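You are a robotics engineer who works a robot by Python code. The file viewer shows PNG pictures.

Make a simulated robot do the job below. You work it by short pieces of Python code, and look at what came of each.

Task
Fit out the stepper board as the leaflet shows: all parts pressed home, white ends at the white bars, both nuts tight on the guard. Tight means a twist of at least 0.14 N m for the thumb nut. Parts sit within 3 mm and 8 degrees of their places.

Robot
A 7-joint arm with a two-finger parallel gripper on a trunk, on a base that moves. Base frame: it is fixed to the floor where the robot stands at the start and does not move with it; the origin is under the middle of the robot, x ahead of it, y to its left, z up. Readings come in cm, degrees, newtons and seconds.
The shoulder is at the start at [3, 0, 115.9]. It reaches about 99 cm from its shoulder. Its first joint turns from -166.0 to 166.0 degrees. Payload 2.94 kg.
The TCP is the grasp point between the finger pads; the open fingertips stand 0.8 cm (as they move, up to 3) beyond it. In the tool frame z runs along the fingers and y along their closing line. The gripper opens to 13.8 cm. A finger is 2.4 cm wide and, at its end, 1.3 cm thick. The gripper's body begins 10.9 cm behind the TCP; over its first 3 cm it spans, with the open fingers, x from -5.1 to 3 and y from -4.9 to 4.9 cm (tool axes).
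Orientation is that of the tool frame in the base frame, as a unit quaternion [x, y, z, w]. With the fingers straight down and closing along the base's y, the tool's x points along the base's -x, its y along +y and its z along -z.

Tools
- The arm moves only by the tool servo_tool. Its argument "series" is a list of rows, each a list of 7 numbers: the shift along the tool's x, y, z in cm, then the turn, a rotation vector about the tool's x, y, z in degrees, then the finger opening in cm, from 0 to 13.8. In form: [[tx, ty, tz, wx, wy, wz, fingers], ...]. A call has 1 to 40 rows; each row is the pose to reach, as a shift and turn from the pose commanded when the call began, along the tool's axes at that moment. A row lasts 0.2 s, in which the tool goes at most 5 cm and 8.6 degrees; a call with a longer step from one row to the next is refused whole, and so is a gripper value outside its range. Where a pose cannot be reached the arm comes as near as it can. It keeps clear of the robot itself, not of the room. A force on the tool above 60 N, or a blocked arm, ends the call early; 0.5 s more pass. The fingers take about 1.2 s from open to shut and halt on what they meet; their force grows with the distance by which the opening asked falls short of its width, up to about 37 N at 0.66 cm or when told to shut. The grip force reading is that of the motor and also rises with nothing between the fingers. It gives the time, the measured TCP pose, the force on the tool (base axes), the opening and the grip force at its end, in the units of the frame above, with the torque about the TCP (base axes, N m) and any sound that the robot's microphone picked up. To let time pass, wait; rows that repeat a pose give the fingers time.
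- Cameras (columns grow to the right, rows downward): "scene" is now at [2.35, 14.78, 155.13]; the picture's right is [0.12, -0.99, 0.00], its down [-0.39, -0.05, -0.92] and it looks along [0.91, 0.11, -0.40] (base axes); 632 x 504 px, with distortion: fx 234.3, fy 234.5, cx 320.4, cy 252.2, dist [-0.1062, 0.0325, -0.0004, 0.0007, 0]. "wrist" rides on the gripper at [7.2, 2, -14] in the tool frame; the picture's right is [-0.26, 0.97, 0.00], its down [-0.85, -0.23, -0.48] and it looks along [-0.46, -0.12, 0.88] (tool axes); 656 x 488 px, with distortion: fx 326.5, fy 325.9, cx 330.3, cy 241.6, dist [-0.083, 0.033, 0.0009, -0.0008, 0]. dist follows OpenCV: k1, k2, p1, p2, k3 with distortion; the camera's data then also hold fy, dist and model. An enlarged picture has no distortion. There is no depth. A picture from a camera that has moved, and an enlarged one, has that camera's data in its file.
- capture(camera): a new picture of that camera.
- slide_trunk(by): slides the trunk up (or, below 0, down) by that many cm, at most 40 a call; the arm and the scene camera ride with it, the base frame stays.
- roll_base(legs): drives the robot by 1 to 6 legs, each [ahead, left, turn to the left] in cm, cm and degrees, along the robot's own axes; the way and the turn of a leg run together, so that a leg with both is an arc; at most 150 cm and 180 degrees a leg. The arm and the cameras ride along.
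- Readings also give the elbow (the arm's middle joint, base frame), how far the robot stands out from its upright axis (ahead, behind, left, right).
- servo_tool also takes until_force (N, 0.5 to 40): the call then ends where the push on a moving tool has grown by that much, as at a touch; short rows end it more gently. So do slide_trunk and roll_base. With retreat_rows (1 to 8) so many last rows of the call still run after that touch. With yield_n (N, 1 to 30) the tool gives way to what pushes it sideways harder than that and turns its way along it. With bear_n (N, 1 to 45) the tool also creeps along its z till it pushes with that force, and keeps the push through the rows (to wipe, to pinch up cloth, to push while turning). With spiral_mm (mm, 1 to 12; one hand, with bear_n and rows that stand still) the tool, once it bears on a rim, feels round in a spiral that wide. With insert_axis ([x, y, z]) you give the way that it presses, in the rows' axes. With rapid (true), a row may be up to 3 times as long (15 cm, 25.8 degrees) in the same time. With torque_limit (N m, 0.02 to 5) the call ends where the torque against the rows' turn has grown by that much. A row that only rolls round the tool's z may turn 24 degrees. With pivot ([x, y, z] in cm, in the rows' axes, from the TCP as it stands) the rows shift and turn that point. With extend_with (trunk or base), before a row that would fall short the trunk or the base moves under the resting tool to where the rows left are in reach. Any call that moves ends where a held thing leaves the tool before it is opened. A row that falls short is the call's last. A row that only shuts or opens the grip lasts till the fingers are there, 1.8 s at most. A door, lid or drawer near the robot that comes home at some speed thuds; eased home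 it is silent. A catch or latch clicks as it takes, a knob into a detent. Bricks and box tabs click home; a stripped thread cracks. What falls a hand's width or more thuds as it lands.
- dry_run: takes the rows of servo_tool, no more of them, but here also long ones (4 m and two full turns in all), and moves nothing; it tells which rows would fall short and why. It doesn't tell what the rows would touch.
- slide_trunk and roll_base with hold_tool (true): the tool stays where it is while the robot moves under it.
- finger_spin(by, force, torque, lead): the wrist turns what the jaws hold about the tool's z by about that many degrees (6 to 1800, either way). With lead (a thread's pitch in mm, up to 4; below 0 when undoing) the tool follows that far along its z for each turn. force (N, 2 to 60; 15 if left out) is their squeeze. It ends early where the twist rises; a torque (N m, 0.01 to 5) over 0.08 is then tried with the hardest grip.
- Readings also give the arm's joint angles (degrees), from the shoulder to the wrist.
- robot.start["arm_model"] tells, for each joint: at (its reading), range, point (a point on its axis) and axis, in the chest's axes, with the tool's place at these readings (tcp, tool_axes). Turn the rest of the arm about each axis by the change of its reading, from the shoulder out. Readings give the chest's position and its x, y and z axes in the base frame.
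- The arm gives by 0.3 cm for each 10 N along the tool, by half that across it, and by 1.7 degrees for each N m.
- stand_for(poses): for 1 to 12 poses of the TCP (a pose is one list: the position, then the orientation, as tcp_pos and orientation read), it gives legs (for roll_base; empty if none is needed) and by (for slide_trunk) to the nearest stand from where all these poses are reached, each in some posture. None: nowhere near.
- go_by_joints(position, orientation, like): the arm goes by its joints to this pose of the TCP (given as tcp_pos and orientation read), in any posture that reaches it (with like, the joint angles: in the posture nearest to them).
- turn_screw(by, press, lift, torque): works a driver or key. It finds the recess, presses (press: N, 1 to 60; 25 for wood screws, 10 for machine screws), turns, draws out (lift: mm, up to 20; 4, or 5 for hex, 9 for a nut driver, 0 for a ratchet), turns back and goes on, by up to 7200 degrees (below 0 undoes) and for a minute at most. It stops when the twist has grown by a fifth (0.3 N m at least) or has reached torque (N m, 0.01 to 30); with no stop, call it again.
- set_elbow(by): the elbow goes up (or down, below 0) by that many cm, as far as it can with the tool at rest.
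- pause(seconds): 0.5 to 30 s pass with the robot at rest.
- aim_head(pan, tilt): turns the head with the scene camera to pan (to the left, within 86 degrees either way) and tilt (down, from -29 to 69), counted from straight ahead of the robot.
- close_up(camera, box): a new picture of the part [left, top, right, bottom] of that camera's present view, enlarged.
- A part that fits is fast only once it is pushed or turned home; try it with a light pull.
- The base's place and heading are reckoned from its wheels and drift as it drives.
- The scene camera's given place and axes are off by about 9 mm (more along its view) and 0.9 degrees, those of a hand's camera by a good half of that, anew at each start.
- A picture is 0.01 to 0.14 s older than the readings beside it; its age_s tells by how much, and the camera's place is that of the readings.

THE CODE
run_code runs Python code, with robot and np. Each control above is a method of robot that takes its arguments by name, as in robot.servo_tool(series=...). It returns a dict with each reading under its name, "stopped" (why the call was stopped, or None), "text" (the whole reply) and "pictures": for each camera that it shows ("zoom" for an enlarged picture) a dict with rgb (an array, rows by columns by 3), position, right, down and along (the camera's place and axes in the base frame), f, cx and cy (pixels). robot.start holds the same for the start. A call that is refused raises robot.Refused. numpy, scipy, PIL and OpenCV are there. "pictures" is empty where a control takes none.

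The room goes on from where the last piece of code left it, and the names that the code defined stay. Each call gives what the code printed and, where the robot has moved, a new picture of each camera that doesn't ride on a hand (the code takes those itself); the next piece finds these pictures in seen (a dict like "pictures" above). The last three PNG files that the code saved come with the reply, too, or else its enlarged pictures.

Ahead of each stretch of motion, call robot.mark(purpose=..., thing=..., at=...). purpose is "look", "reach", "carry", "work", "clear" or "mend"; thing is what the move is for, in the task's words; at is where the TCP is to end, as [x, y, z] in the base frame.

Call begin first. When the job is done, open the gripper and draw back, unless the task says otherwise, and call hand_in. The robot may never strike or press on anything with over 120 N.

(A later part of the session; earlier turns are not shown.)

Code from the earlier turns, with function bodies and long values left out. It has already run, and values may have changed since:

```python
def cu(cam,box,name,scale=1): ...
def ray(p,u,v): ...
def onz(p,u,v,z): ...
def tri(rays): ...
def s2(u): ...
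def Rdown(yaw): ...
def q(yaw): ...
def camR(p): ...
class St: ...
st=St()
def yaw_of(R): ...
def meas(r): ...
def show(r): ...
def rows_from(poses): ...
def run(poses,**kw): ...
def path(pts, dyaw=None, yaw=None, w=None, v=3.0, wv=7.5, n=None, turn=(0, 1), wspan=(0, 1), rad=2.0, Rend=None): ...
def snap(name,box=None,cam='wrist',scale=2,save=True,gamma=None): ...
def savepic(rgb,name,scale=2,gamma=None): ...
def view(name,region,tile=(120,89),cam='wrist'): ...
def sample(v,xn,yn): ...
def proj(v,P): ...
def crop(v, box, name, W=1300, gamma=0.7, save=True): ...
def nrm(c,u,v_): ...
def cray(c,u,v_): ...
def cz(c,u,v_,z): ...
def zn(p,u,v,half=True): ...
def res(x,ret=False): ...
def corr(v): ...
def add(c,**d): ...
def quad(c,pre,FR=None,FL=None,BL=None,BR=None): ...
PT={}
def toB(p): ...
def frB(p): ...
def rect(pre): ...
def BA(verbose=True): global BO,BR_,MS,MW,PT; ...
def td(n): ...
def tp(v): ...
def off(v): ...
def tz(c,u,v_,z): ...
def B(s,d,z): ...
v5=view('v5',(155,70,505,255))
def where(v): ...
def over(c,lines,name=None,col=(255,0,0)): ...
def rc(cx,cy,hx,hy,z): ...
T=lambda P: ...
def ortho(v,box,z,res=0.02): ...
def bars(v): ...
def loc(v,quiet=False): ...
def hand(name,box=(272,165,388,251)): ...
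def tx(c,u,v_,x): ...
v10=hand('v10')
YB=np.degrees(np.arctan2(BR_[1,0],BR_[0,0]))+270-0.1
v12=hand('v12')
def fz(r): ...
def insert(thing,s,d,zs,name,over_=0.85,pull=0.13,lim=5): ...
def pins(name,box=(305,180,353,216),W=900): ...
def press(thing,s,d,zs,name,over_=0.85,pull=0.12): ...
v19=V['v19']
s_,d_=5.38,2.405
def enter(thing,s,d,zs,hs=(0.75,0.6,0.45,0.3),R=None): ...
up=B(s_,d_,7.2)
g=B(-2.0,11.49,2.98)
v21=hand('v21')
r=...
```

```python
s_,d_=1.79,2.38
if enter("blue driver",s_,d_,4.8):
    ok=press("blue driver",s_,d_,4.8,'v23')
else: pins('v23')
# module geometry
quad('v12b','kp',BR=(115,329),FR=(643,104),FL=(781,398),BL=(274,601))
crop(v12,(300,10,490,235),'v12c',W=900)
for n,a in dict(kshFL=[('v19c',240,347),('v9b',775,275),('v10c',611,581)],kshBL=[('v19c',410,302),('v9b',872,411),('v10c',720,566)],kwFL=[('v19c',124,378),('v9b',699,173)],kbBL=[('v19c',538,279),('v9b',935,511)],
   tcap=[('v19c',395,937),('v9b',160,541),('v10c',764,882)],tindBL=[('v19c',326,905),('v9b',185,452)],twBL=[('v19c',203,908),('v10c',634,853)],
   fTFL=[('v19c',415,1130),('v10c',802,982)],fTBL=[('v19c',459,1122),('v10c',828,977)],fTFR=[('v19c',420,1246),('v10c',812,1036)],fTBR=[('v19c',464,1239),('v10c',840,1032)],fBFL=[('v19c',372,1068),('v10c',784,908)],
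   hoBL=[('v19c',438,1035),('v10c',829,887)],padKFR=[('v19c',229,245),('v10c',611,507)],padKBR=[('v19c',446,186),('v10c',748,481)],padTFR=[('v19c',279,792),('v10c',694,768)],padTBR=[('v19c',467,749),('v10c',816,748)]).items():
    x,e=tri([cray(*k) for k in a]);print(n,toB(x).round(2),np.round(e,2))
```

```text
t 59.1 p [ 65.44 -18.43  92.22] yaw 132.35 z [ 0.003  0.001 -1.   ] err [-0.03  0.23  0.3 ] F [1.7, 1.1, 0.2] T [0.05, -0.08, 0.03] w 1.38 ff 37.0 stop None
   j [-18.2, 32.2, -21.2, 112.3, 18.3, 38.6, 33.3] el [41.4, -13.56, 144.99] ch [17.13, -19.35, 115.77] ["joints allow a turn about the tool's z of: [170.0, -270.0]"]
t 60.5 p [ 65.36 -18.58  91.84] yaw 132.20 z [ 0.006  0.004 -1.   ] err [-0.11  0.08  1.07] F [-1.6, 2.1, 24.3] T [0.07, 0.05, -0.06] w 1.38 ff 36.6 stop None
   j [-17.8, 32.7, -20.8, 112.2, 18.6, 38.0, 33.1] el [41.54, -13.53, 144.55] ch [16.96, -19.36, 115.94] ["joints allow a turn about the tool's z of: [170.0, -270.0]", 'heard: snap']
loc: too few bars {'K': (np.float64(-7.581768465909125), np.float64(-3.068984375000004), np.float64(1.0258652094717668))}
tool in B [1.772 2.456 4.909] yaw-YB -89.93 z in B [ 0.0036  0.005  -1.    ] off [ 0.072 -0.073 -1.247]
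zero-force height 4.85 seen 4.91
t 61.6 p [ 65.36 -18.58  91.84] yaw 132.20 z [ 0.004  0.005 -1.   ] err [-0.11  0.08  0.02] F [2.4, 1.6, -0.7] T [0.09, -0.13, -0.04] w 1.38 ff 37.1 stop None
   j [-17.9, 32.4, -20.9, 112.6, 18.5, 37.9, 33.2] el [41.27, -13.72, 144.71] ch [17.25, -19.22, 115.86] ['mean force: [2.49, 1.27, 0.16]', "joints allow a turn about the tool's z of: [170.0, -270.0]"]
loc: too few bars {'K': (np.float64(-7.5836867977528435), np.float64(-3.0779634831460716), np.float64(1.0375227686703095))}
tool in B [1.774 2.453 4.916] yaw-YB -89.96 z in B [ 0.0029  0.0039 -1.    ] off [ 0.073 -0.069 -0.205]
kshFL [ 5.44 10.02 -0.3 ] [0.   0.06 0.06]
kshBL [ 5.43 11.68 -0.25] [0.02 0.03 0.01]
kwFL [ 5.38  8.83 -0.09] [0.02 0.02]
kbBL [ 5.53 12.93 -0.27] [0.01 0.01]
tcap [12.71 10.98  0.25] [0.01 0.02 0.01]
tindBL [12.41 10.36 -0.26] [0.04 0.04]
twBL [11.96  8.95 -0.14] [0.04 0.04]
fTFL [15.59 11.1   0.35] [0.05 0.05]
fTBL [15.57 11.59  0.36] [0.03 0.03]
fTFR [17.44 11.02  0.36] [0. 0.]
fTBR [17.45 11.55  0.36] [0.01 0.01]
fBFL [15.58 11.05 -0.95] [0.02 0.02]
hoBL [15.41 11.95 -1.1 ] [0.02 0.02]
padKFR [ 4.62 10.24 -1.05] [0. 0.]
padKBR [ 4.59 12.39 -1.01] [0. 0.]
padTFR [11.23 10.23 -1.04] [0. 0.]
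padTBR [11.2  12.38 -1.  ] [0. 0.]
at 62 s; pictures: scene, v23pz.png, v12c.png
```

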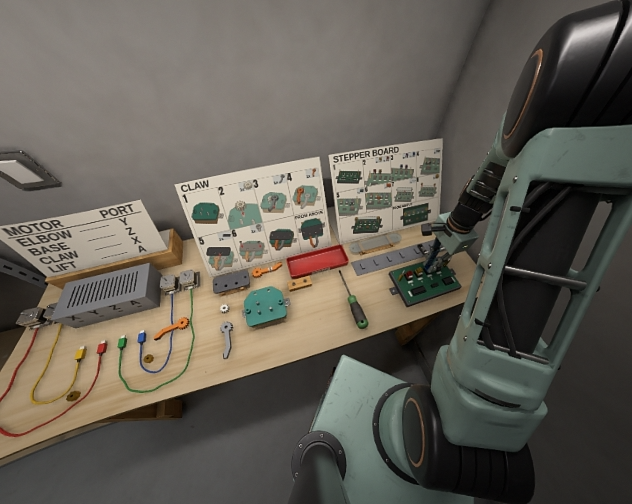

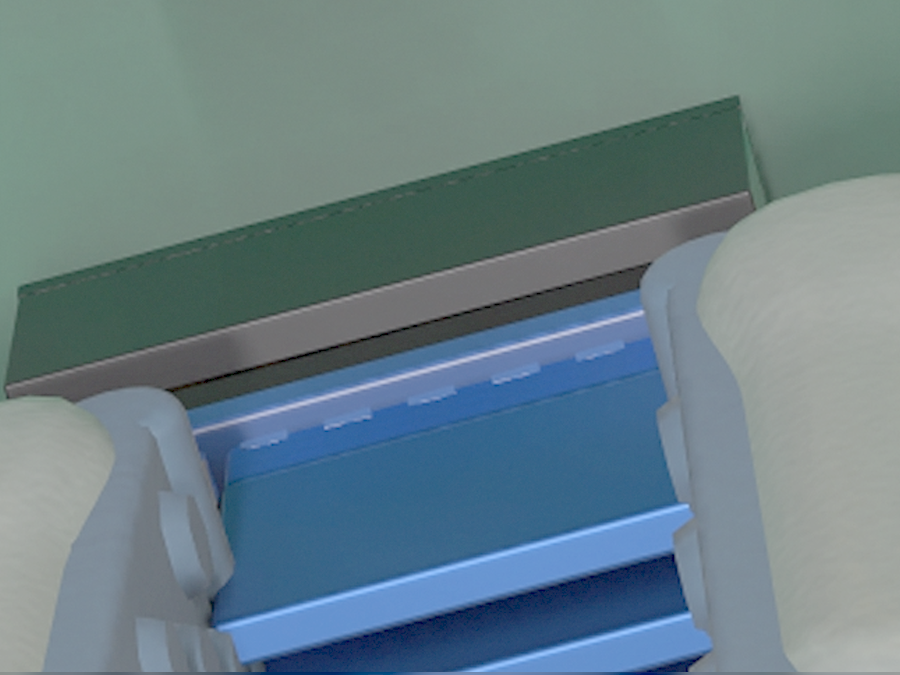

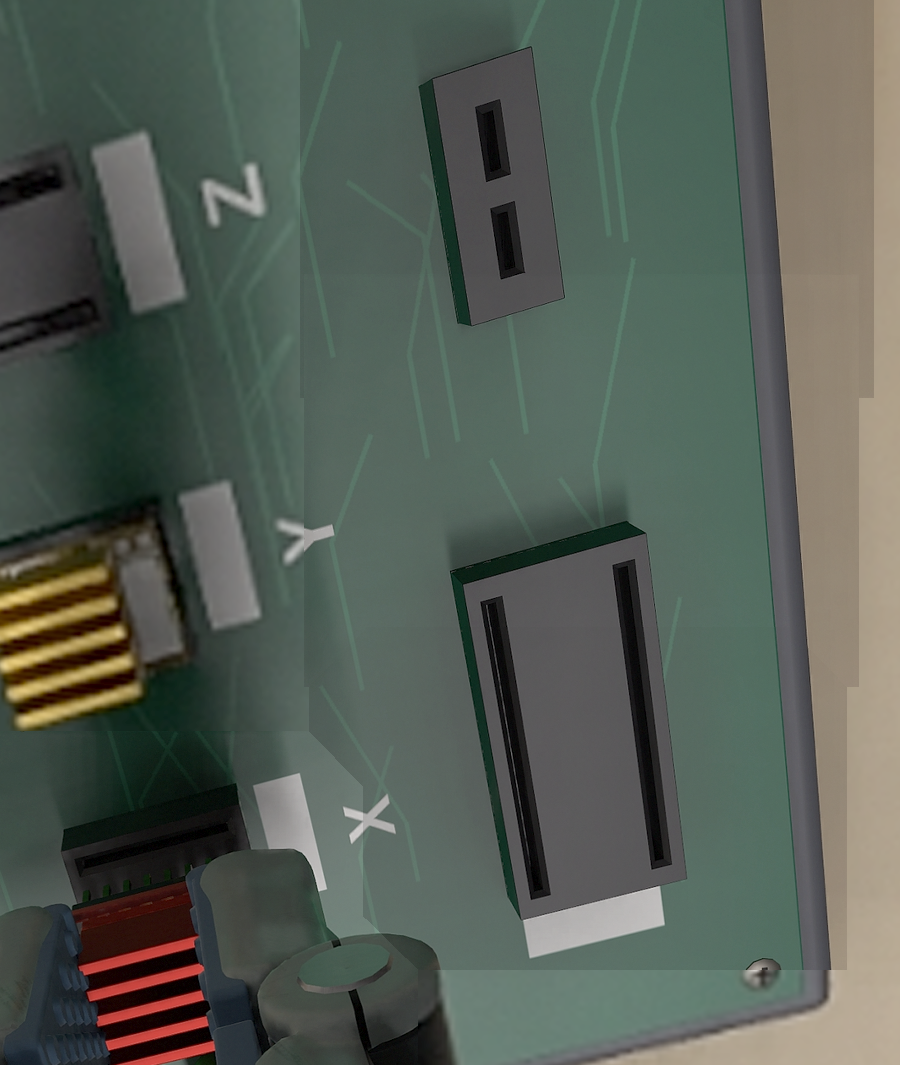

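```python
r=run([(st.p+[0,0,0.1],st.R,0)]*3)
if fz(r)<-1.2:
    robot.mark(purpose="clear",thing="blue driver",at=B(s_,d_,7).tolist())
    r=run([(st.p,st.R,3.0)])
    up=B(s_,d_,7.2)
    OF=off(v10)*0.5+off(v19)*0.5
    g=B(6.005,11.035,1.78)
    robot.mark(purpose="reach",thing="black module",at=g.tolist())
    r=run(path([up,B(6.005,11.035,6.3),g],v=2.2,rad=1.3,yaw=YB-90+1.45,w=5.4,turn=(0.2,0.8),wspan=(0.1,1)))
    v24=view('v24',(255,160,420,260),tile=(120,100));corr(v24);p,R=where(v24)
    crop(v24,(250,145,420,270),'v24a',W=1000)
    over('v24a',[T(rc(0,0,0.9,2.2,1.78+0.716))])
```

```text
t 62.3 p [ 65.38 -18.58  91.84] yaw 132.10 z [ 0.003  0.003 -1.   ] err [-0.09  0.08 -0.08] F [-0.1, 3.1, -5.5] T [0.07, -0.1, -0.02] w 1.38 ff 36.3 stop None
   j [-17.8, 32.5, -20.9, 112.4, 18.5, 38.3, 33.2] el [41.56, -13.59, 144.2] ch [17.26, -19.21, 115.86] ['mean force: [0.11, 2.44, -5.38]', "joints allow a turn about the tool's z of: [170.0, -270.0]"]
t 63.5 p [ 65.37 -18.58  91.85] yaw 132.10 z [ 0.006  0.004 -1.   ] err [-0.1   0.08 -0.07] F [-0.4, -1.2, 0.3] T [0.03, 0.01, 0.04] w 3.0 ff 0.1 stop None
   j [-18.0, 32.5, -21.0, 112.4, 18.4, 38.1, 33.3] el [41.7, -13.46, 144.6] ch [17.23, -19.24, 115.86] ['mean force: [-0.23, 0.46, -0.2]', "joints allow a turn about the tool's z of: [170.0, -270.0]"]
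t 65.7 p [ 74.62 -15.8   88.71] yaw 133.84 z [-0.006  0.002 -1.   ] err [-0.13  0.15  0.1 ] F [0.2, 0.0, -0.4] T [-0.01, 0.01, 0.02] w 5.38 ff 0.1 stop None
   j [-16.6, 46.8, -18.6, 90.9, 19.1, 45.8, 36.4] el [47.99, -12.12, 137.99] ch [17.23, -19.23, 115.86] ["joints allow a turn about the tool's z of: [160.0, -260.0]"]
tool in B [ 6.044 11.249  1.713] yaw-YB -88.52 z in B [-0.0036 -0.0038 -1.    ] off [-0.039 -0.096 -0.212]
at 66 s; pictures: scene, v24a.png
```

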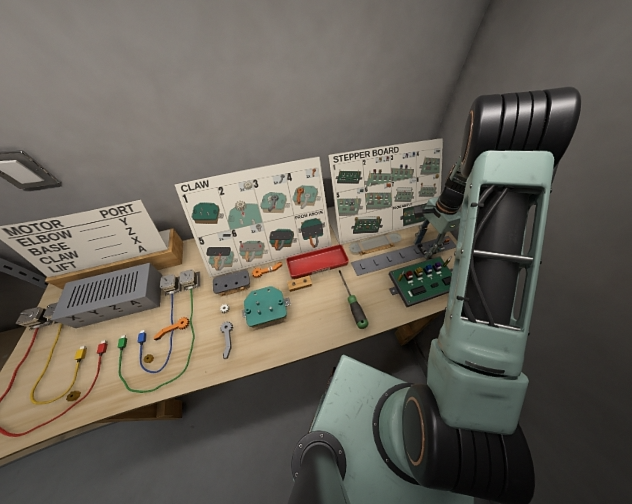

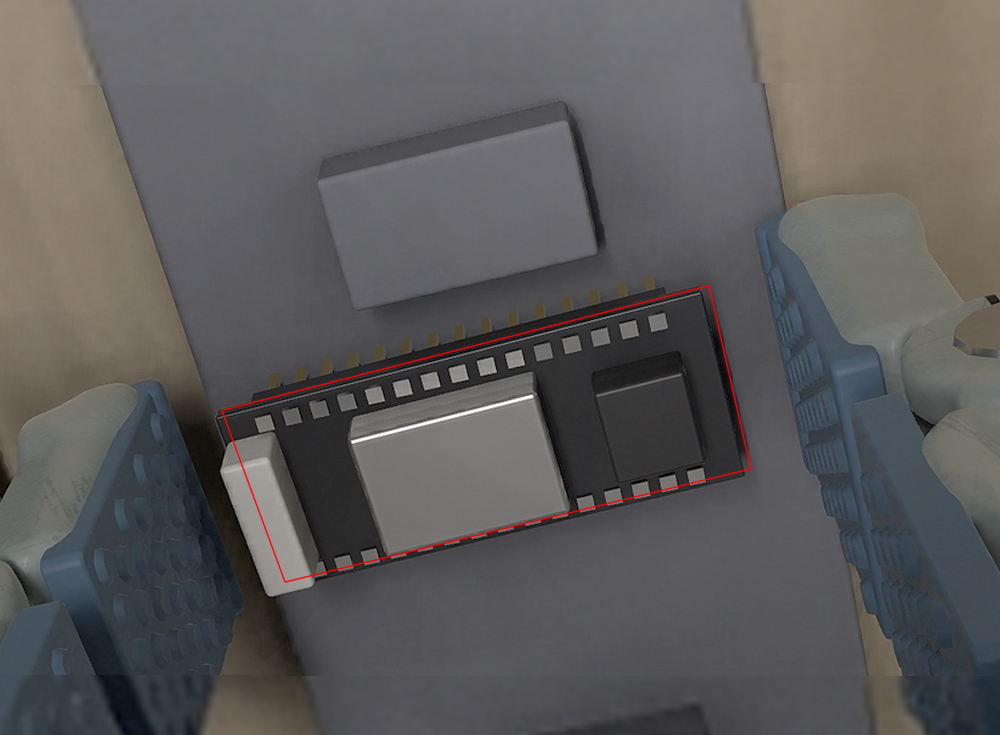

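```python
view('v24',(310,270,430,390),tile=(120,89));view('v24',(130,260,250,349))
crop(v24,(100,235,450,440),'v24b',W=1300)
r=run([(st.p,st.R,0.0)])
v25=view('v25',(275,165,395,254));corr(v25);p,R=tp(v25)
crop(v25,(250,145,420,270),'v25a',W=1000)
over('v25a',[T(rc(0,0,0.9,2.2,1.78+0.716))])
```

```text
t 66.7 p [ 74.57 -15.88  88.76] yaw 133.69 z [ 0.003  0.003 -1.   ] err [-0.18  0.07  0.15] F [0.9, 0.2, -0.5] T [0.02, -0.01, 0.03] w 4.37 ff 36.7 stop None
   j [-16.4, 46.4, -18.4, 91.5, 19.2, 45.1, 36.1] el [47.57, -11.99, 138.09] ch [17.23, -19.24, 115.86] ['mean force: [0.14, -0.15, -0.09]', "joints allow a turn about the tool's z of: [160.0, -260.0]"]
at 67 s; pictures: scene, v24b.png, v25a.png
```

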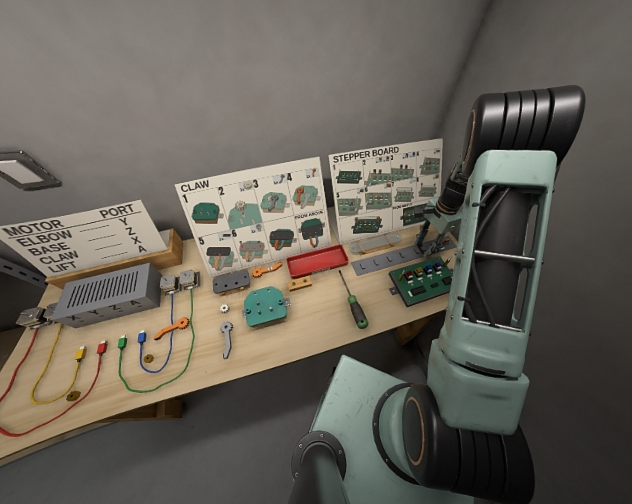

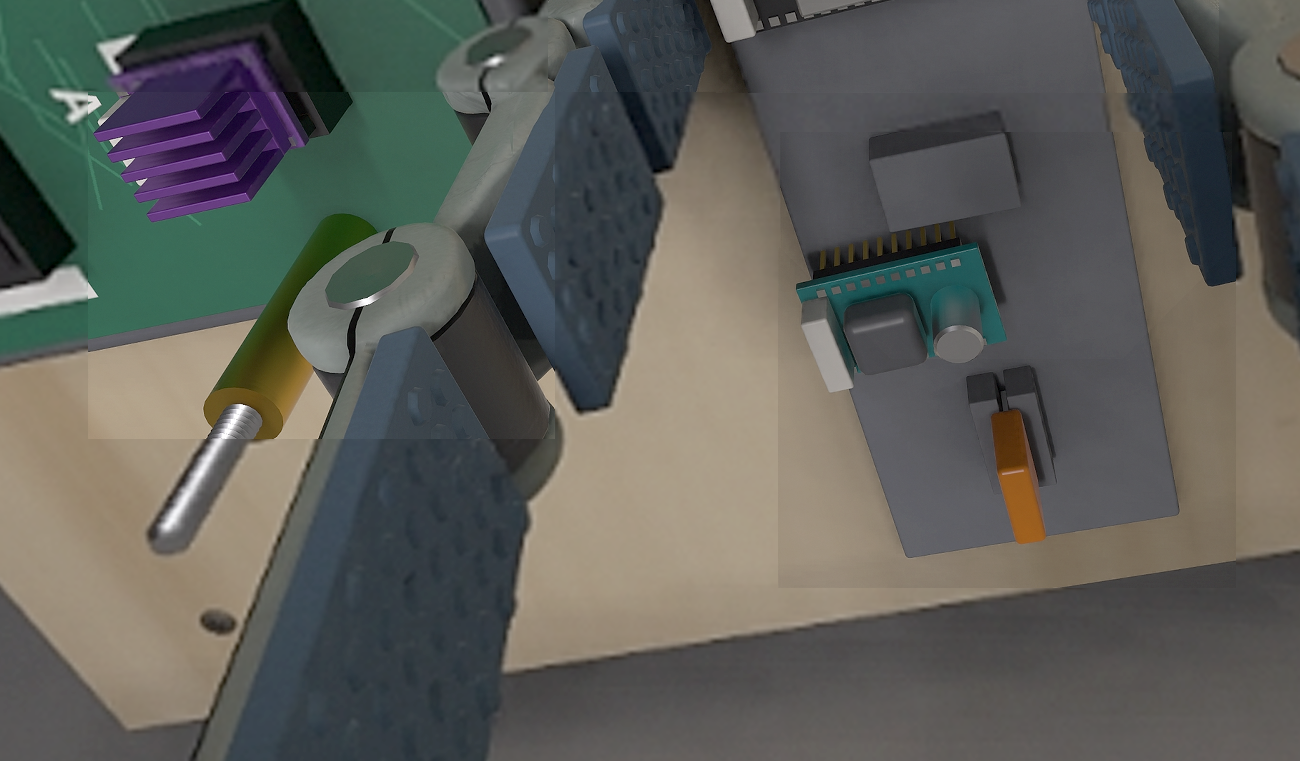

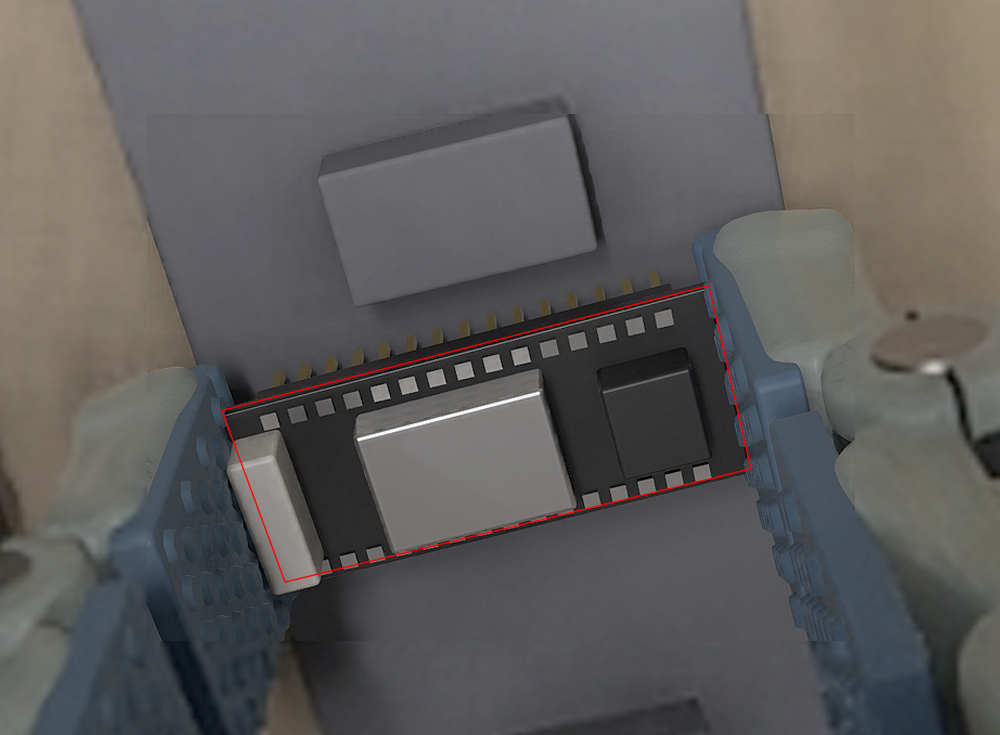

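```python
OF=off(v5)*0.5+off(v19)*0.5
robot.mark(purpose="carry",thing="black module",at=B(-4.8,-3.085,3.75).tolist())
poses=path([st.p+[0,0,5.9],B(-4.8,-3.085,7.8),B(-4.8,-3.085,4.75)],yaw=YB-180,dyaw=-90,v=2.3,wv=8,turn=(0.12,0.85),rad=2)
print(robot.dry_run(series=rows_from(poses))['text'])
r=run(poses)
v26=pins('v26',box=(280,180,380,254),W=1200);view('v26',(215,150,450,320));crop(v26,(170,20,520,330),'v26b',W=1100)
```

```text
every row is in reach
t 70.5 p [ 56.93 -17.31  91.62] yaw 42.20 z [-0.003 -0.003 -1.   ] err [-0.06  0.13  0.05] F [0.6, 0.1, 0.9] T [-0.05, 0.05, -0.02] w 4.37 ff 36.2 stop None
   j [-40.3, 28.8, -42.5, 128.7, 34.7, 34.4, 109.6] el [36.74, -8.36, 145.82] ch [17.24, -19.24, 115.86] ["joints allow a turn about the tool's z of: [90.0, -360.0]"]
loc: too few bars {}
tool in B [-4.815 -3.124  4.679] yaw-YB -180.06 z in B [-0.0007 -0.0049 -1.    ] off [ 0.152  0.01  -0.214]
at 70 s; pictures: scene, v26z.png, v26b.png
```

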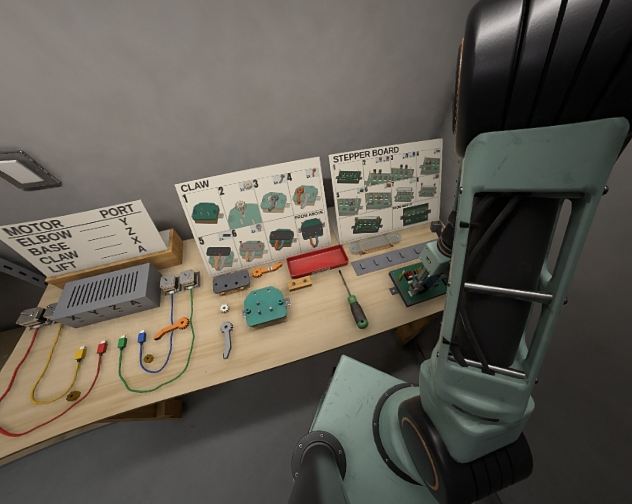

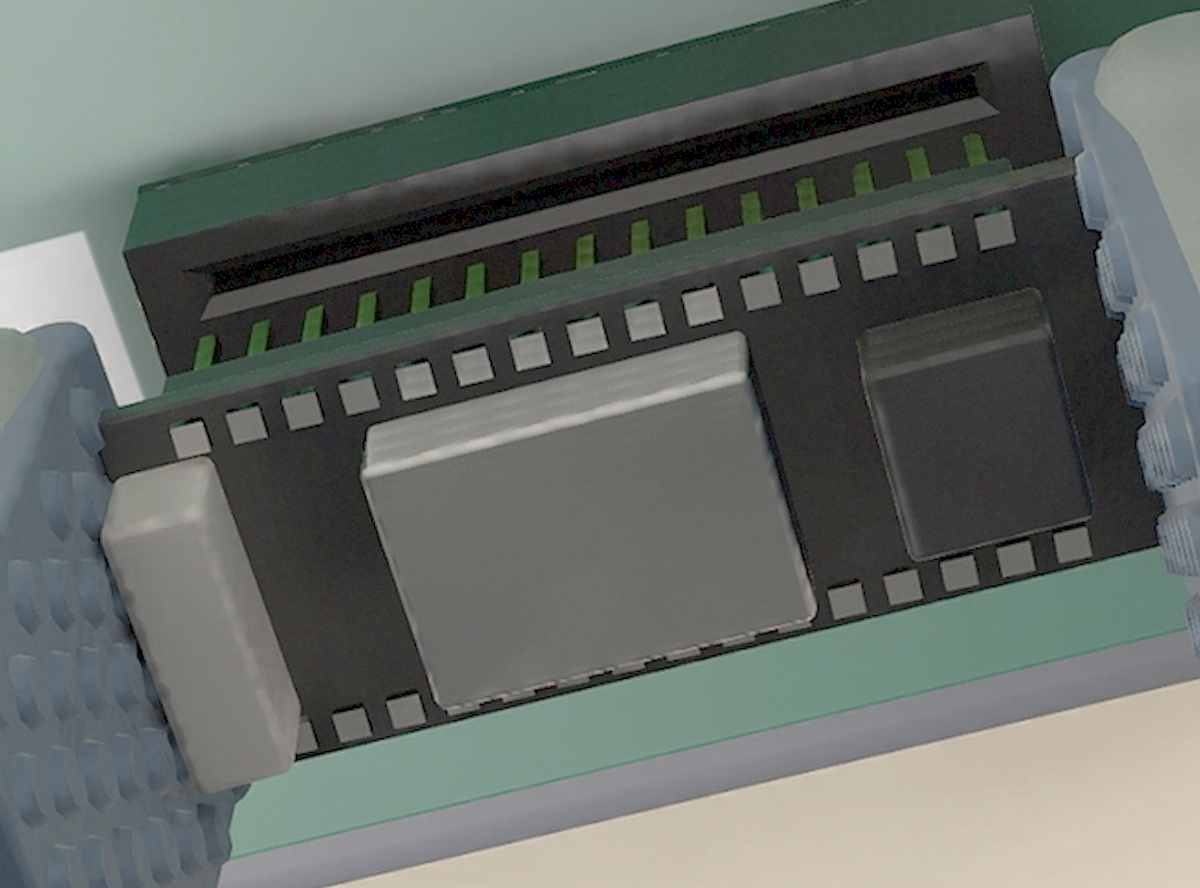

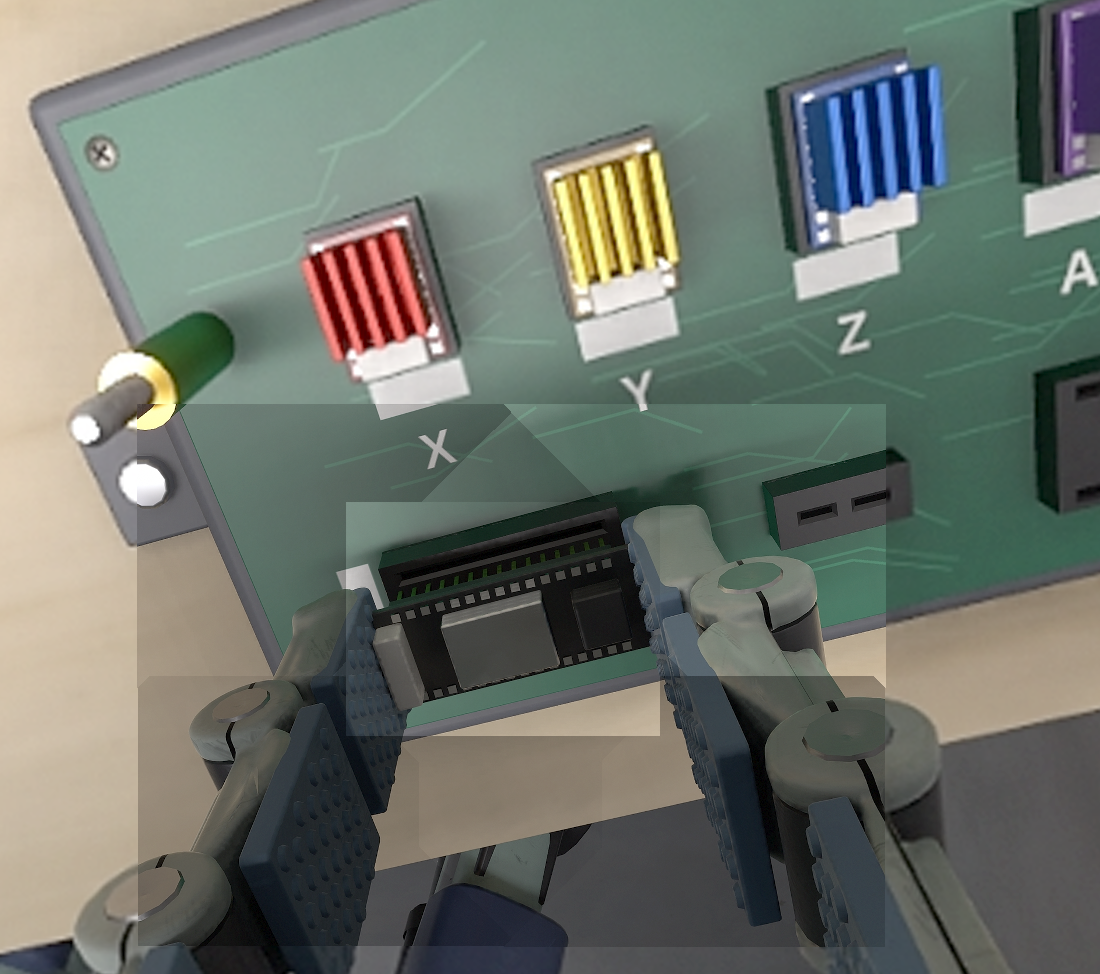

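```python
quad('v26z','sK',BL=(122,252),BR=(1031,14));quad('v26z','bK',BR=(83,231))
quad('v26b','bX',FL=(381,420),FR=(470,393));quad('v26b','bY',FL=(586,361),FR=(680,334));quad('v26b','bZ',FL=(798,300),FR=(900,272));quad('v26b','bA',FL=(1026,236))
quad('v26b','sF',BL=(773,496),BR=(907,461),FR=(913,515),FL=(782,550));add('v26b',hBL=(101,152),postL=(87,428),tabL=(142,484))
quad('v24a','kp',FL=(216,419),BL=(701,292),BR=(744,475));quad('v24b','tp',FL=(797,290),BL=(978,249),BR=(1006,341));add('v24b',mFR=(907,557),mBR=(1179,515),hole=(218,622))
BA()
p24,R24=where(v24);p,R=where(v26)
for pre in 'sK kp tp m'.split(): rect(pre)
zp=toB(p24)[2]+1.72
print(zp,[tz('v24a',*uv,zp).round(3) for uv in [(275,374),(649,277)]])
for z in (zp-0.05,zp):
    P=np.array([toB(p+R@tz('v26z',*uv,z)) for uv in [(209,337),(972,135)]]);print(z,P.round(3),P.mean(0))
print([toB(cz('v26z',*uv,BO[2]+0.83))[:2].round(3) for uv in [(122,252),(1031,14),(183,270),(988,60),(999,111),(200,319)]])
```

```text
cost 190.0 496 MW [-0.05 -0.06  0.8 ] [-0.21 -0.27  0.16] MS [ 0.23  0.72 -1.34] [0.49 0.62 0.24]
   v1 [-0.04 -0.08 -0.12] [-0.03 -0.02 -0.1 ]
   v2 [0.05 0.01 0.06] [-0.05 -0.06  0.07]
   sv4 [ 0.   -0.01  0.  ] [-0.02 -0.01 -0.01]
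   v3 [ 0.    0.05 -0.01] [-0.04  0.04 -0.06]
   v5 [-0.02 -0.01 -0.  ] [ 0.06  0.01 -0.03]
   v10 [0.05 0.05 0.01] [0.04 0.   0.01]
   v9 [-0.04  0.06 -0.01] [-0.17 -0.02 -0.02]
   v17 [0.09 0.01 0.06] [0.01 0.05 0.04]
   v19 [ 0.16 -0.05 -0.04] [-0.03 -0.03  0.  ]
   v12 [-0.05  0.02 -0.  ] [0.02 0.01 0.02]
   v26 [-0.01  0.02 -0.01] [-0.22 -0.17  0.09]
   v24 [-0.09 -0.01  0.01] [-0.07  0.06 -0.05]
board [ 62.43 -18.93  87.07] -47.87
tool in B [ 5.974 11.107  1.738] yaw-YB -88.55 z in B [-0.0031 -0.0046 -1.    ] off [ 0.074 -0.041 -0.196]
tool in B [-4.823 -3.164  4.675] yaw-YB -179.96 z in B [ 0.0049 -0.0056 -1.    ] off [ 0.147  0.045 -0.168]
sK {'FR': [-2.67, -4.14], 'FL': [-6.95, -4.12], 'BL': [-6.94, -2.05], 'BR': [-2.65, -2.05]} c [-4.805 -3.089  0.831]
kp {'FR': [6.98, 8.88], 'FL': [5.17, 8.81], 'BL': [5.04, 13.2], 'BR': [6.84, 13.25]} c [ 6.009 11.036 -0.714]
tp {'FR': [13.85, 8.57], 'FL': [11.79, 8.49], 'BL': [11.66, 11.59], 'BR': [13.73, 11.66]} c [12.754 10.076 -0.717]
m {'FR': [19.96, 8.54], 'FL': [-19.89, 8.46], 'BL': [-19.93, 14.02], 'BR': [19.99, 14.09]} c [ 0.033 11.277 -1.735]
3.4578388613715996 [array([ 0.741, -1.847,  3.458]), array([0.745, 1.721, 3.458])]
3.4078388613715997 [[-6.599 -2.406  1.254]
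 [-3.041 -2.381  1.271]] [-4.82018493 -2.39370769  1.26236599]
3.4578388613715996 [[-6.61  -2.425  1.204]
 [-3.041 -2.4    1.221]] [-4.82547937 -2.41265295  1.21244531]
[array([-6.944, -2.058]), array([-2.66 , -2.062]), array([-6.701, -2.217]), array([-2.893, -2.221]), array([-2.897, -2.469]), array([-6.702, -2.47 ])]
at 70 s; pictures: none, as the robot has not moved
```

```python
OF=off(v26);c=toB(p);s_,d_=c[0]+0.025,c[1]+0.09
Rk=Rdown(yaw_of(st.R)-0.4)
BOXK=(280,180,380,254)
def press(thing,s,d,zs,name,over_=0.85,pull=0.14,box=BOXK):
    robot.mark(purpose="work",thing=thing,at=B(s,d,zs).tolist())
    r=run([(B(s,d,zs+h),st.R,0) for h in (0.05,-0.2,-0.45,-0.7,-over_,-over_)],until_force=36)
    if r['stopped'] or 'snap' not in r['text']: print('NO SNAP');pins(name,box=box,W=1000);return False
    z=zs-over_+fz(r)*0.038
    print('zero-force height',round(z,2))
    r=run([(B(s,d,z+h),st.R,0) for h in (-0.4,-0.05,pull,pull,pull)])
    v=pins(name+'p',box=box,W=1000)
    return True
if enter("black module",s_,d_,3.67,R=Rk):
    ok=press("black module",s_,d_,3.67,'v27')
else: pins('v27',box=BOXK,W=1200)
```

```text
t 71.6 p [ 57.02 -17.34  91.28] yaw 41.73 z [ 0.006  0.    -1.   ] err [-0.06  0.05  0.41] F [-0.5, 0.2, 3.2] T [0.0, -0.02, -0.02] w 4.37 ff 37.2 stop None
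   j [-39.3, 29.3, -41.4, 129.0, 36.1, 33.3, 108.8] el [37.05, -8.71, 146.23] ch [17.21, -19.23, 115.87] ["joints allow a turn about the tool's z of: [90.0, -360.0]"]
t 72.9 p [ 56.98 -17.33  90.75] yaw 41.58 z [ 0.001  0.009 -1.   ] err [-0.1   0.06  1.03] F [-3.2, -1.6, 21.5] T [0.25, 0.21, 0.0] w 4.37 ff 36.8 stop None
   j [-37.8, 30.1, -40.2, 128.7, 37.3, 33.2, 107.5] el [37.54, -8.91, 145.83] ch [16.99, -19.33, 115.8] ["joints allow a turn about the tool's z of: [90.0, -360.0]", 'heard: snap']
zero-force height 3.64
t 74.0 p [ 56.99 -17.31  90.76] yaw 41.69 z [-0.003  0.001 -1.   ] err [-0.09  0.08  0.08] F [-2.7, -1.6, -3.5] T [-0.01, 0.04, 0.03] w 4.37 ff 36.1 stop None
   j [-38.5, 30.0, -40.6, 128.8, 36.8, 33.2, 108.2] el [37.38, -8.52, 145.73] ch [17.25, -19.36, 115.75] ['mean force: [-1.45, -1.07, -2.6]', "joints allow a turn about the tool's z of: [90.0, -360.0]"]
loc: too few bars {}
tool in B [-4.775 -3.071  3.679] yaw-YB -180.48 z in B [-0.0019 -0.0007 -1.    ] off [ 0.13   0.06  -0.071]
at 74 s; pictures: scene, v27pz.png
```

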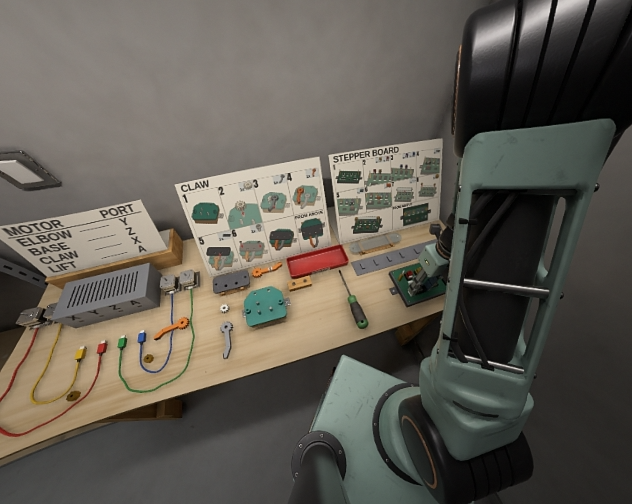

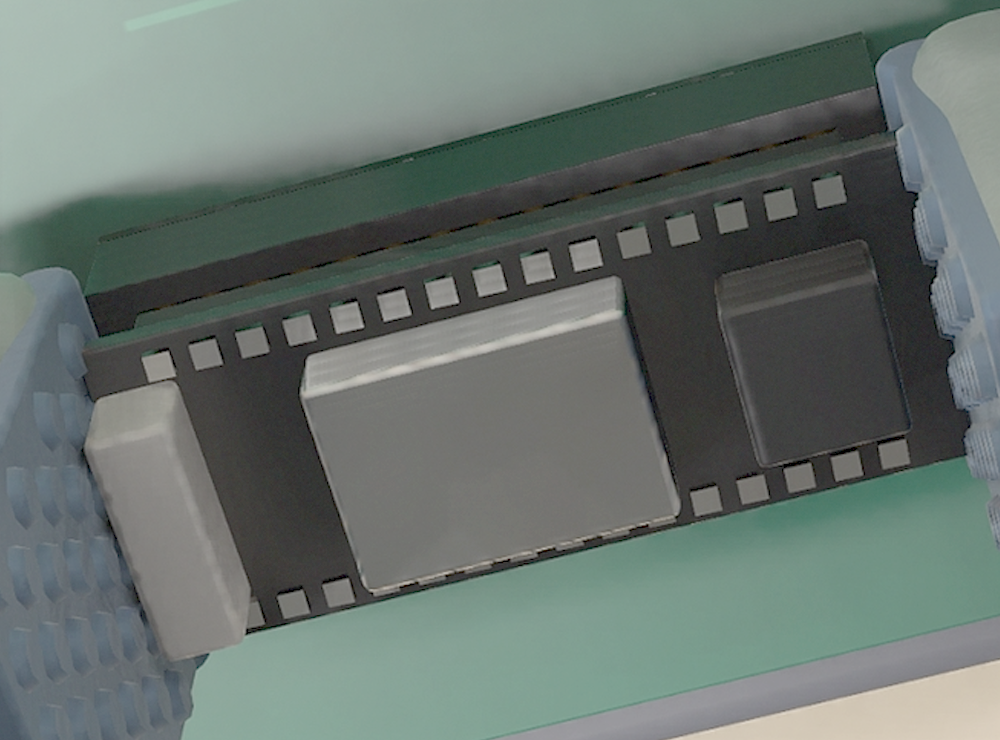

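```python
robot.mark(purpose="clear",thing="black module",at=B(s_,d_,7).tolist())
r=run([(st.p,st.R,5.2)])
up=B(s_,d_,7.8)
OF=off(v24)*0.6+off(v19)*0.4
g=B(12.755,10.06,1.80)
robot.mark(purpose="reach",thing="teal module",at=g.tolist())
poses=path([up,B(3.5,4.5,9.6),B(12.755,10.06,9.0),g],v=2.6,rad=2.5,yaw=YB-90+2.2,w=4.1,turn=(0.12,0.75),wspan=(0.2,1))
print(robot.dry_run(series=rows_from(poses))['text'])
r=run(poses)
v28=view('v28',(272,165,392,254));view('v28',(310,225,430,314));corr(v28);p,R=where(v28)
crop(v28,(260,155,430,320),'v28a',W=1000)
over('v28a',[T(rc(0,0,1.04,1.55,1.8+0.716))])
```

```text
t 75.0 p [ 57.   -17.31  90.78] yaw 41.69 z [ 0.001  0.003 -1.   ] err [-0.08  0.08  0.1 ] F [-0.7, -0.3, -0.4] T [0.0, 0.01, -0.01] w 5.15 ff 0.2 stop None
   j [-38.5, 30.0, -40.6, 128.8, 36.8, 33.1, 108.1] el [37.38, -8.52, 145.73] ch [17.25, -19.35, 115.76] ['mean force: [-0.21, 0.1, -0.19]', "joints allow a turn about the tool's z of: [90.0, -360.0]"]
every row is in reach
t 79.1 p [ 78.32 -21.58  88.82] yaw 134.20 z [ 0.  0. -1.] err [-0.2   0.09  0.17] F [-0.2, -0.9, 0.6] T [0.0, 0.0, -0.01] w 4.11 ff 0.0 stop None
   j [-9.4, 51.1, -18.3, 81.8, 18.7, 50.0, 31.1] el [50.17, -15.5, 135.85] ch [17.26, -19.35, 115.76] ["joints allow a turn about the tool's z of: [160.0, -250.0]"]
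tool in B [12.845  9.98   1.752] yaw-YB -87.89 z in B [-0.0006  0.0023 -1.    ] off [ 0.075  0.099 -0.172]
at 79 s; pictures: scene, v28a.png
```

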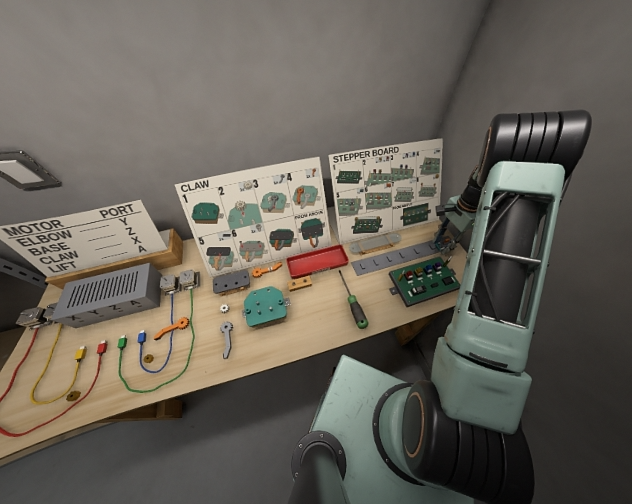

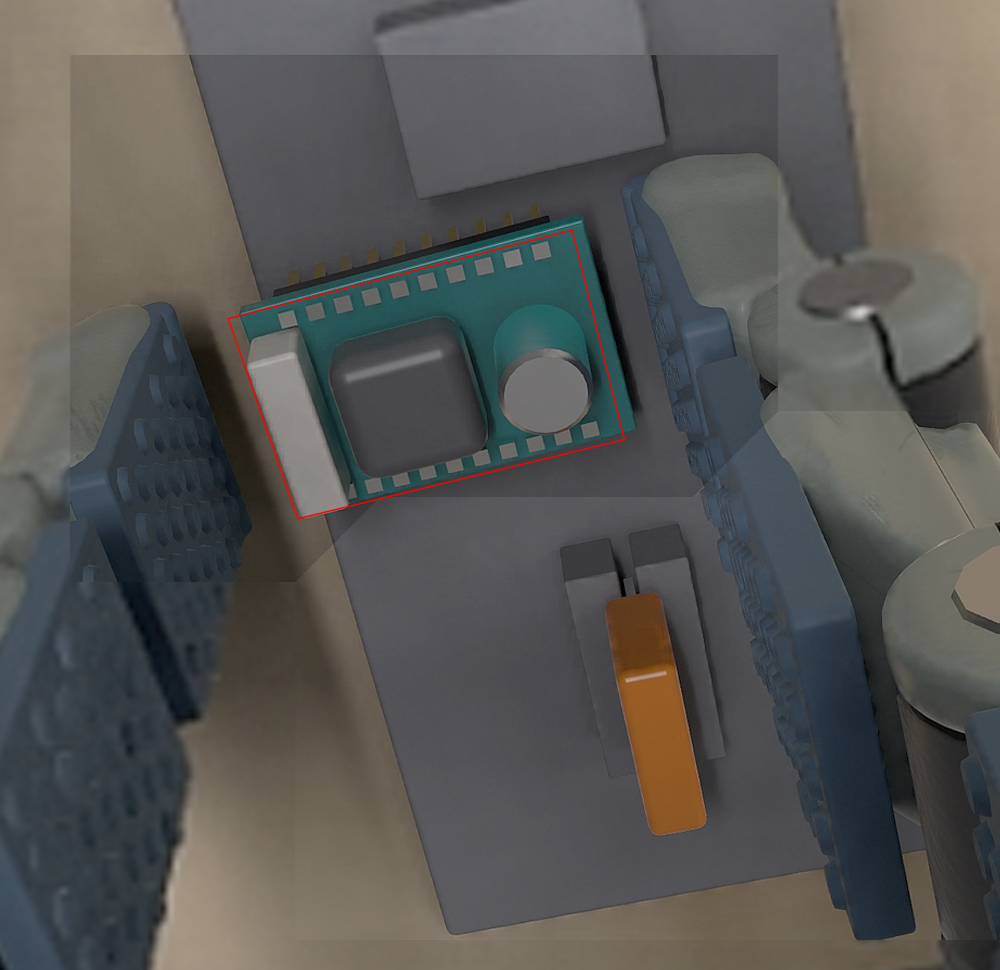

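```python
quad('v28a','tp',FL=(240,314),BL=(583,222),BR=(635,429));add('v28a',mFR=(449,935))
g=st.p+st.R@[0.05,0.1,0]
r=run([(g,st.R,3.7),(g,st.R,0.0)])
v29=view('v29',(272,165,392,254));corr(v29);p,R=tp(v29)
crop(v29,(272,165,392,254),'v29a',W=700)
over('v29a',[T(rc(0,0,1.04,1.55,1.8+0.716))])
if abs(r['width']-3.1)<0.1 and r['finger_force']>25:
    OF=off(v5)*0.6+off(v19)*0.4
    robot.mark(purpose="carry",thing="teal module",at=B(6.195,-3.085,3.7).tolist())
    poses=path([st.p+[0,0,8.6],B(6.195,-3.085,10.3),B(6.195,-3.085,4.75)],yaw=YB,dyaw=88,v=2.3,wv=8,turn=(0.15,0.85),rad=2.2)
    r=run(poses)
    v30=pins('v30',box=BOXK,W=1200);view('v30',(270,200,500,330));crop(v30,(190,110,560,380),'v30b',W=1100)
```

```text
t 79.8 p [ 78.37 -21.44  88.76] yaw 134.20 z [ 0.003  0.001 -1.   ] err [-0.19  0.12  0.11] F [-0.4, -0.7, 0.4] T [0.01, 0.03, 0.05] w 3.13 ff 36.4 stop None
   j [-9.5, 51.1, -18.3, 81.8, 18.7, 50.0, 31.2] el [50.17, -15.5, 135.85] ch [17.25, -19.35, 115.76] ["joints allow a turn about the tool's z of: [160.0, -250.0]"]
t 83.6 p [ 64.39 -25.42  91.64] yaw 221.94 z [ 0.001 -0.002 -1.   ] err [0.02 0.16 0.07] F [-0.1, -0.4, 0.0] T [-0.04, 0.0, 0.01] w 3.13 ff 36.8 stop None
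   j [6.0, 30.6, -2.3, 113.5, 1.8, 36.0, -51.2] el [41.4, -21.35, 145.07] ch [17.26, -19.35, 115.78] ["joints allow a turn about the tool's z of: [270.0, -170.0]"]
v30 XY cost 0.2 [ 0.01  0.01 -0.04] tool in B [ 6.182 -3.021  4.646] yaw-YB -0.26 z in B [ 0.001   0.0008 -1.    ] off [ 0.036 -0.037 -0.147]
at 84 s; pictures: scene, v29a.png, v30z.png, v30b.png
```

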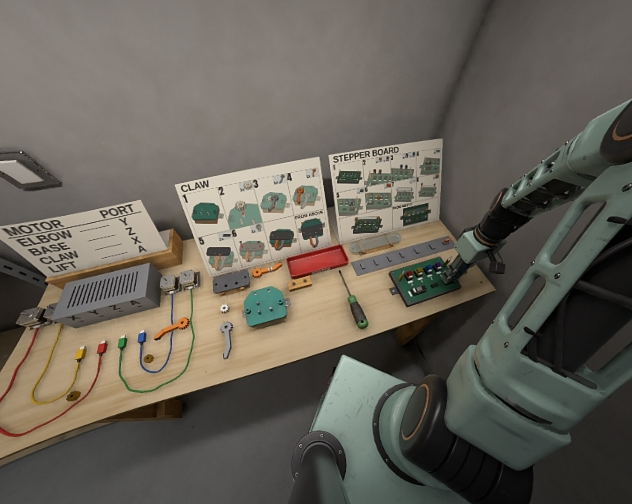

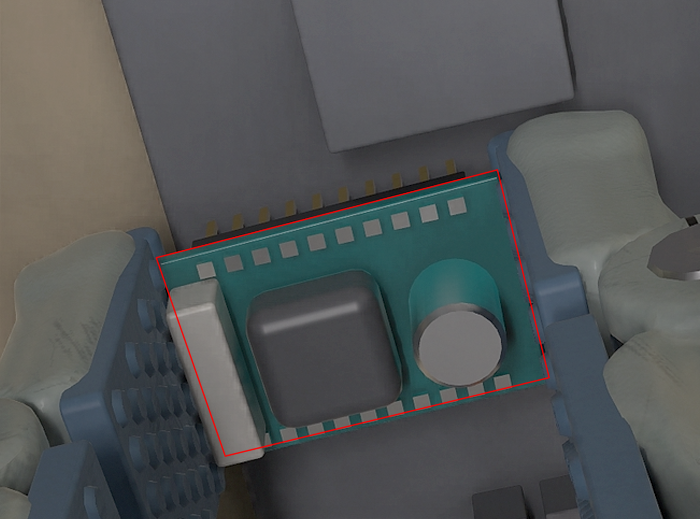

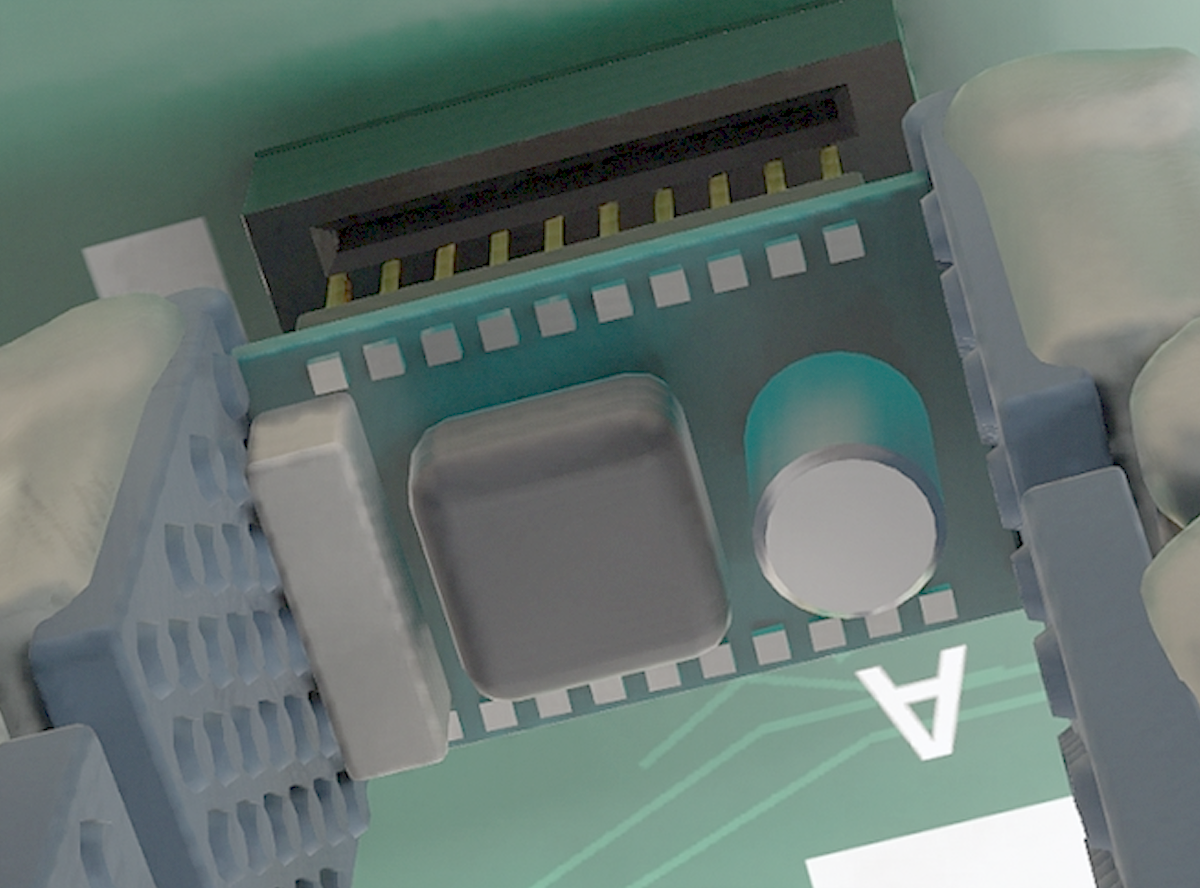

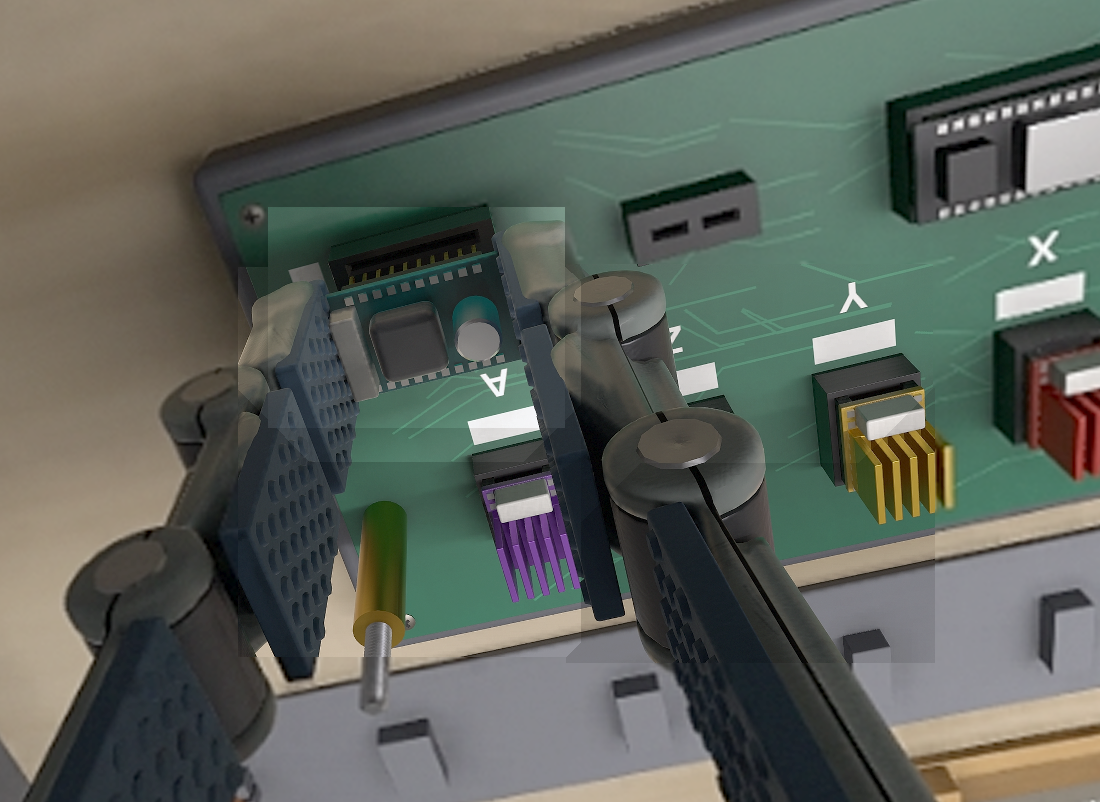

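```python
quad('v30z','sT',FR=(243,216),FL=(902,39));quad('v30z','bA',FR=(806,860))
quad('v30b','bY',(812,339),(895,319),(895,346),(814,364));quad('v30b','bX',(996,291),(1085,271),(1084,299),(997,319));quad('v30b','bZ',FL=(716,362),BL=(718,388));quad('v30b','bA',BR=(474,446))
add('v30b',hFR=(253,215),postR=(373,706))
BA(False)
p28,R28=where(v28);p,R=where(v30)
zp=toB(p28)[2]+1.72;print(zp,toB(PT['postR']),toB(PT['postL']))
for z in (zp-0.07,zp):
    P=np.array([toB(p+R@tz('v30z',*uv,z)) for uv in [(339,275),(828,146)]]);print(z,P.round(3),P.mean(0))
print([toB(cz('v30z',*uv,BO[2]+0.83))[:2].round(3) for uv in [(243,216),(902,39),(310,228),(848,84),(858,134),(326,275)]])
for n,a in dict(fTFL=[('v19c',415,1130),('v10c',802,982),('v28a',619,681),('v24b',1000,472)],fTBL=[('v19c',459,1122),('v10c',828,977),('v28a',676,672),('v24b',1031,467)],fTFR=[('v19c',420,1246),('v10c',812,1036),('v28a',651,836),('v24b',1016,544)],fTBR=[('v19c',464,1239),('v10c',840,1032),('v28a',708,827),('v24b',1046,539)],fBFL=[('v19c',372,1068),('v10c',784,908),('v28a',606,601)],hoFL=[('v19c',339,1054),('v28a',565,582)],hoBL=[('v19c',438,1035),('v28a',687,558)]).items():
    x,e=tri([cray(*k) for k in a]);print(n,toB(x).round(2),np.round(e,2))
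```

```text
cost 224.4 536 MW [-0.06 -0.08  0.84] [-0.19 -0.29  0.18] MS [ 0.23  0.74 -1.36] [0.49 0.61 0.27]
board [ 62.42 -18.94  87.03] -47.89
tool in B [12.808  9.968  1.783] yaw-YB -87.90 z in B [-0.0007  0.0024 -1.    ] off [ 0.113  0.091 -0.168]
tool in B [ 6.207 -3.043  4.635] yaw-YB -0.30 z in B [ 0.0006 -0.0014 -1.    ] off [ 0.041  0.002 -0.101]
3.5032804730644793 [8.59354312 2.19510658 5.53670196] [-8.60106535  2.20235827  5.56264079]
3.4332804730644795 [[ 7.342 -3.954  1.203]
 [ 5.066 -3.952  1.202]] [ 6.2039327  -3.95306124  1.20254293]
3.5032804730644793 [[ 7.354 -3.928  1.133]
 [ 5.069 -3.927  1.132]] [ 6.21181451 -3.92760684  1.13251223]
[array([ 7.746, -4.213]), array([ 4.64 , -4.216]), array([ 7.468, -4.074]), array([ 4.924, -4.077]), array([ 4.938, -3.836]), array([ 7.467, -3.834])]
fTFL [15.64 11.1   0.32] [0.05 0.06 0.03 0.01]
fTBL [15.67 11.62  0.3 ] [0.04 0.03 0.03 0.03]
fTFR [17.46 11.04  0.34] [0.02 0.01 0.01 0.01]
fTBR [17.48 11.58  0.33] [0.02 0.02 0.02 0.02]
fBFL [15.59 11.07 -0.96] [0.02 0.02 0.01]
hoFL [15.41 10.72 -1.16] [0.01 0.01]
hoBL [15.34 11.92 -1.04] [0.01 0.01]
at 84 s; pictures: none, as the robot has not moved
```

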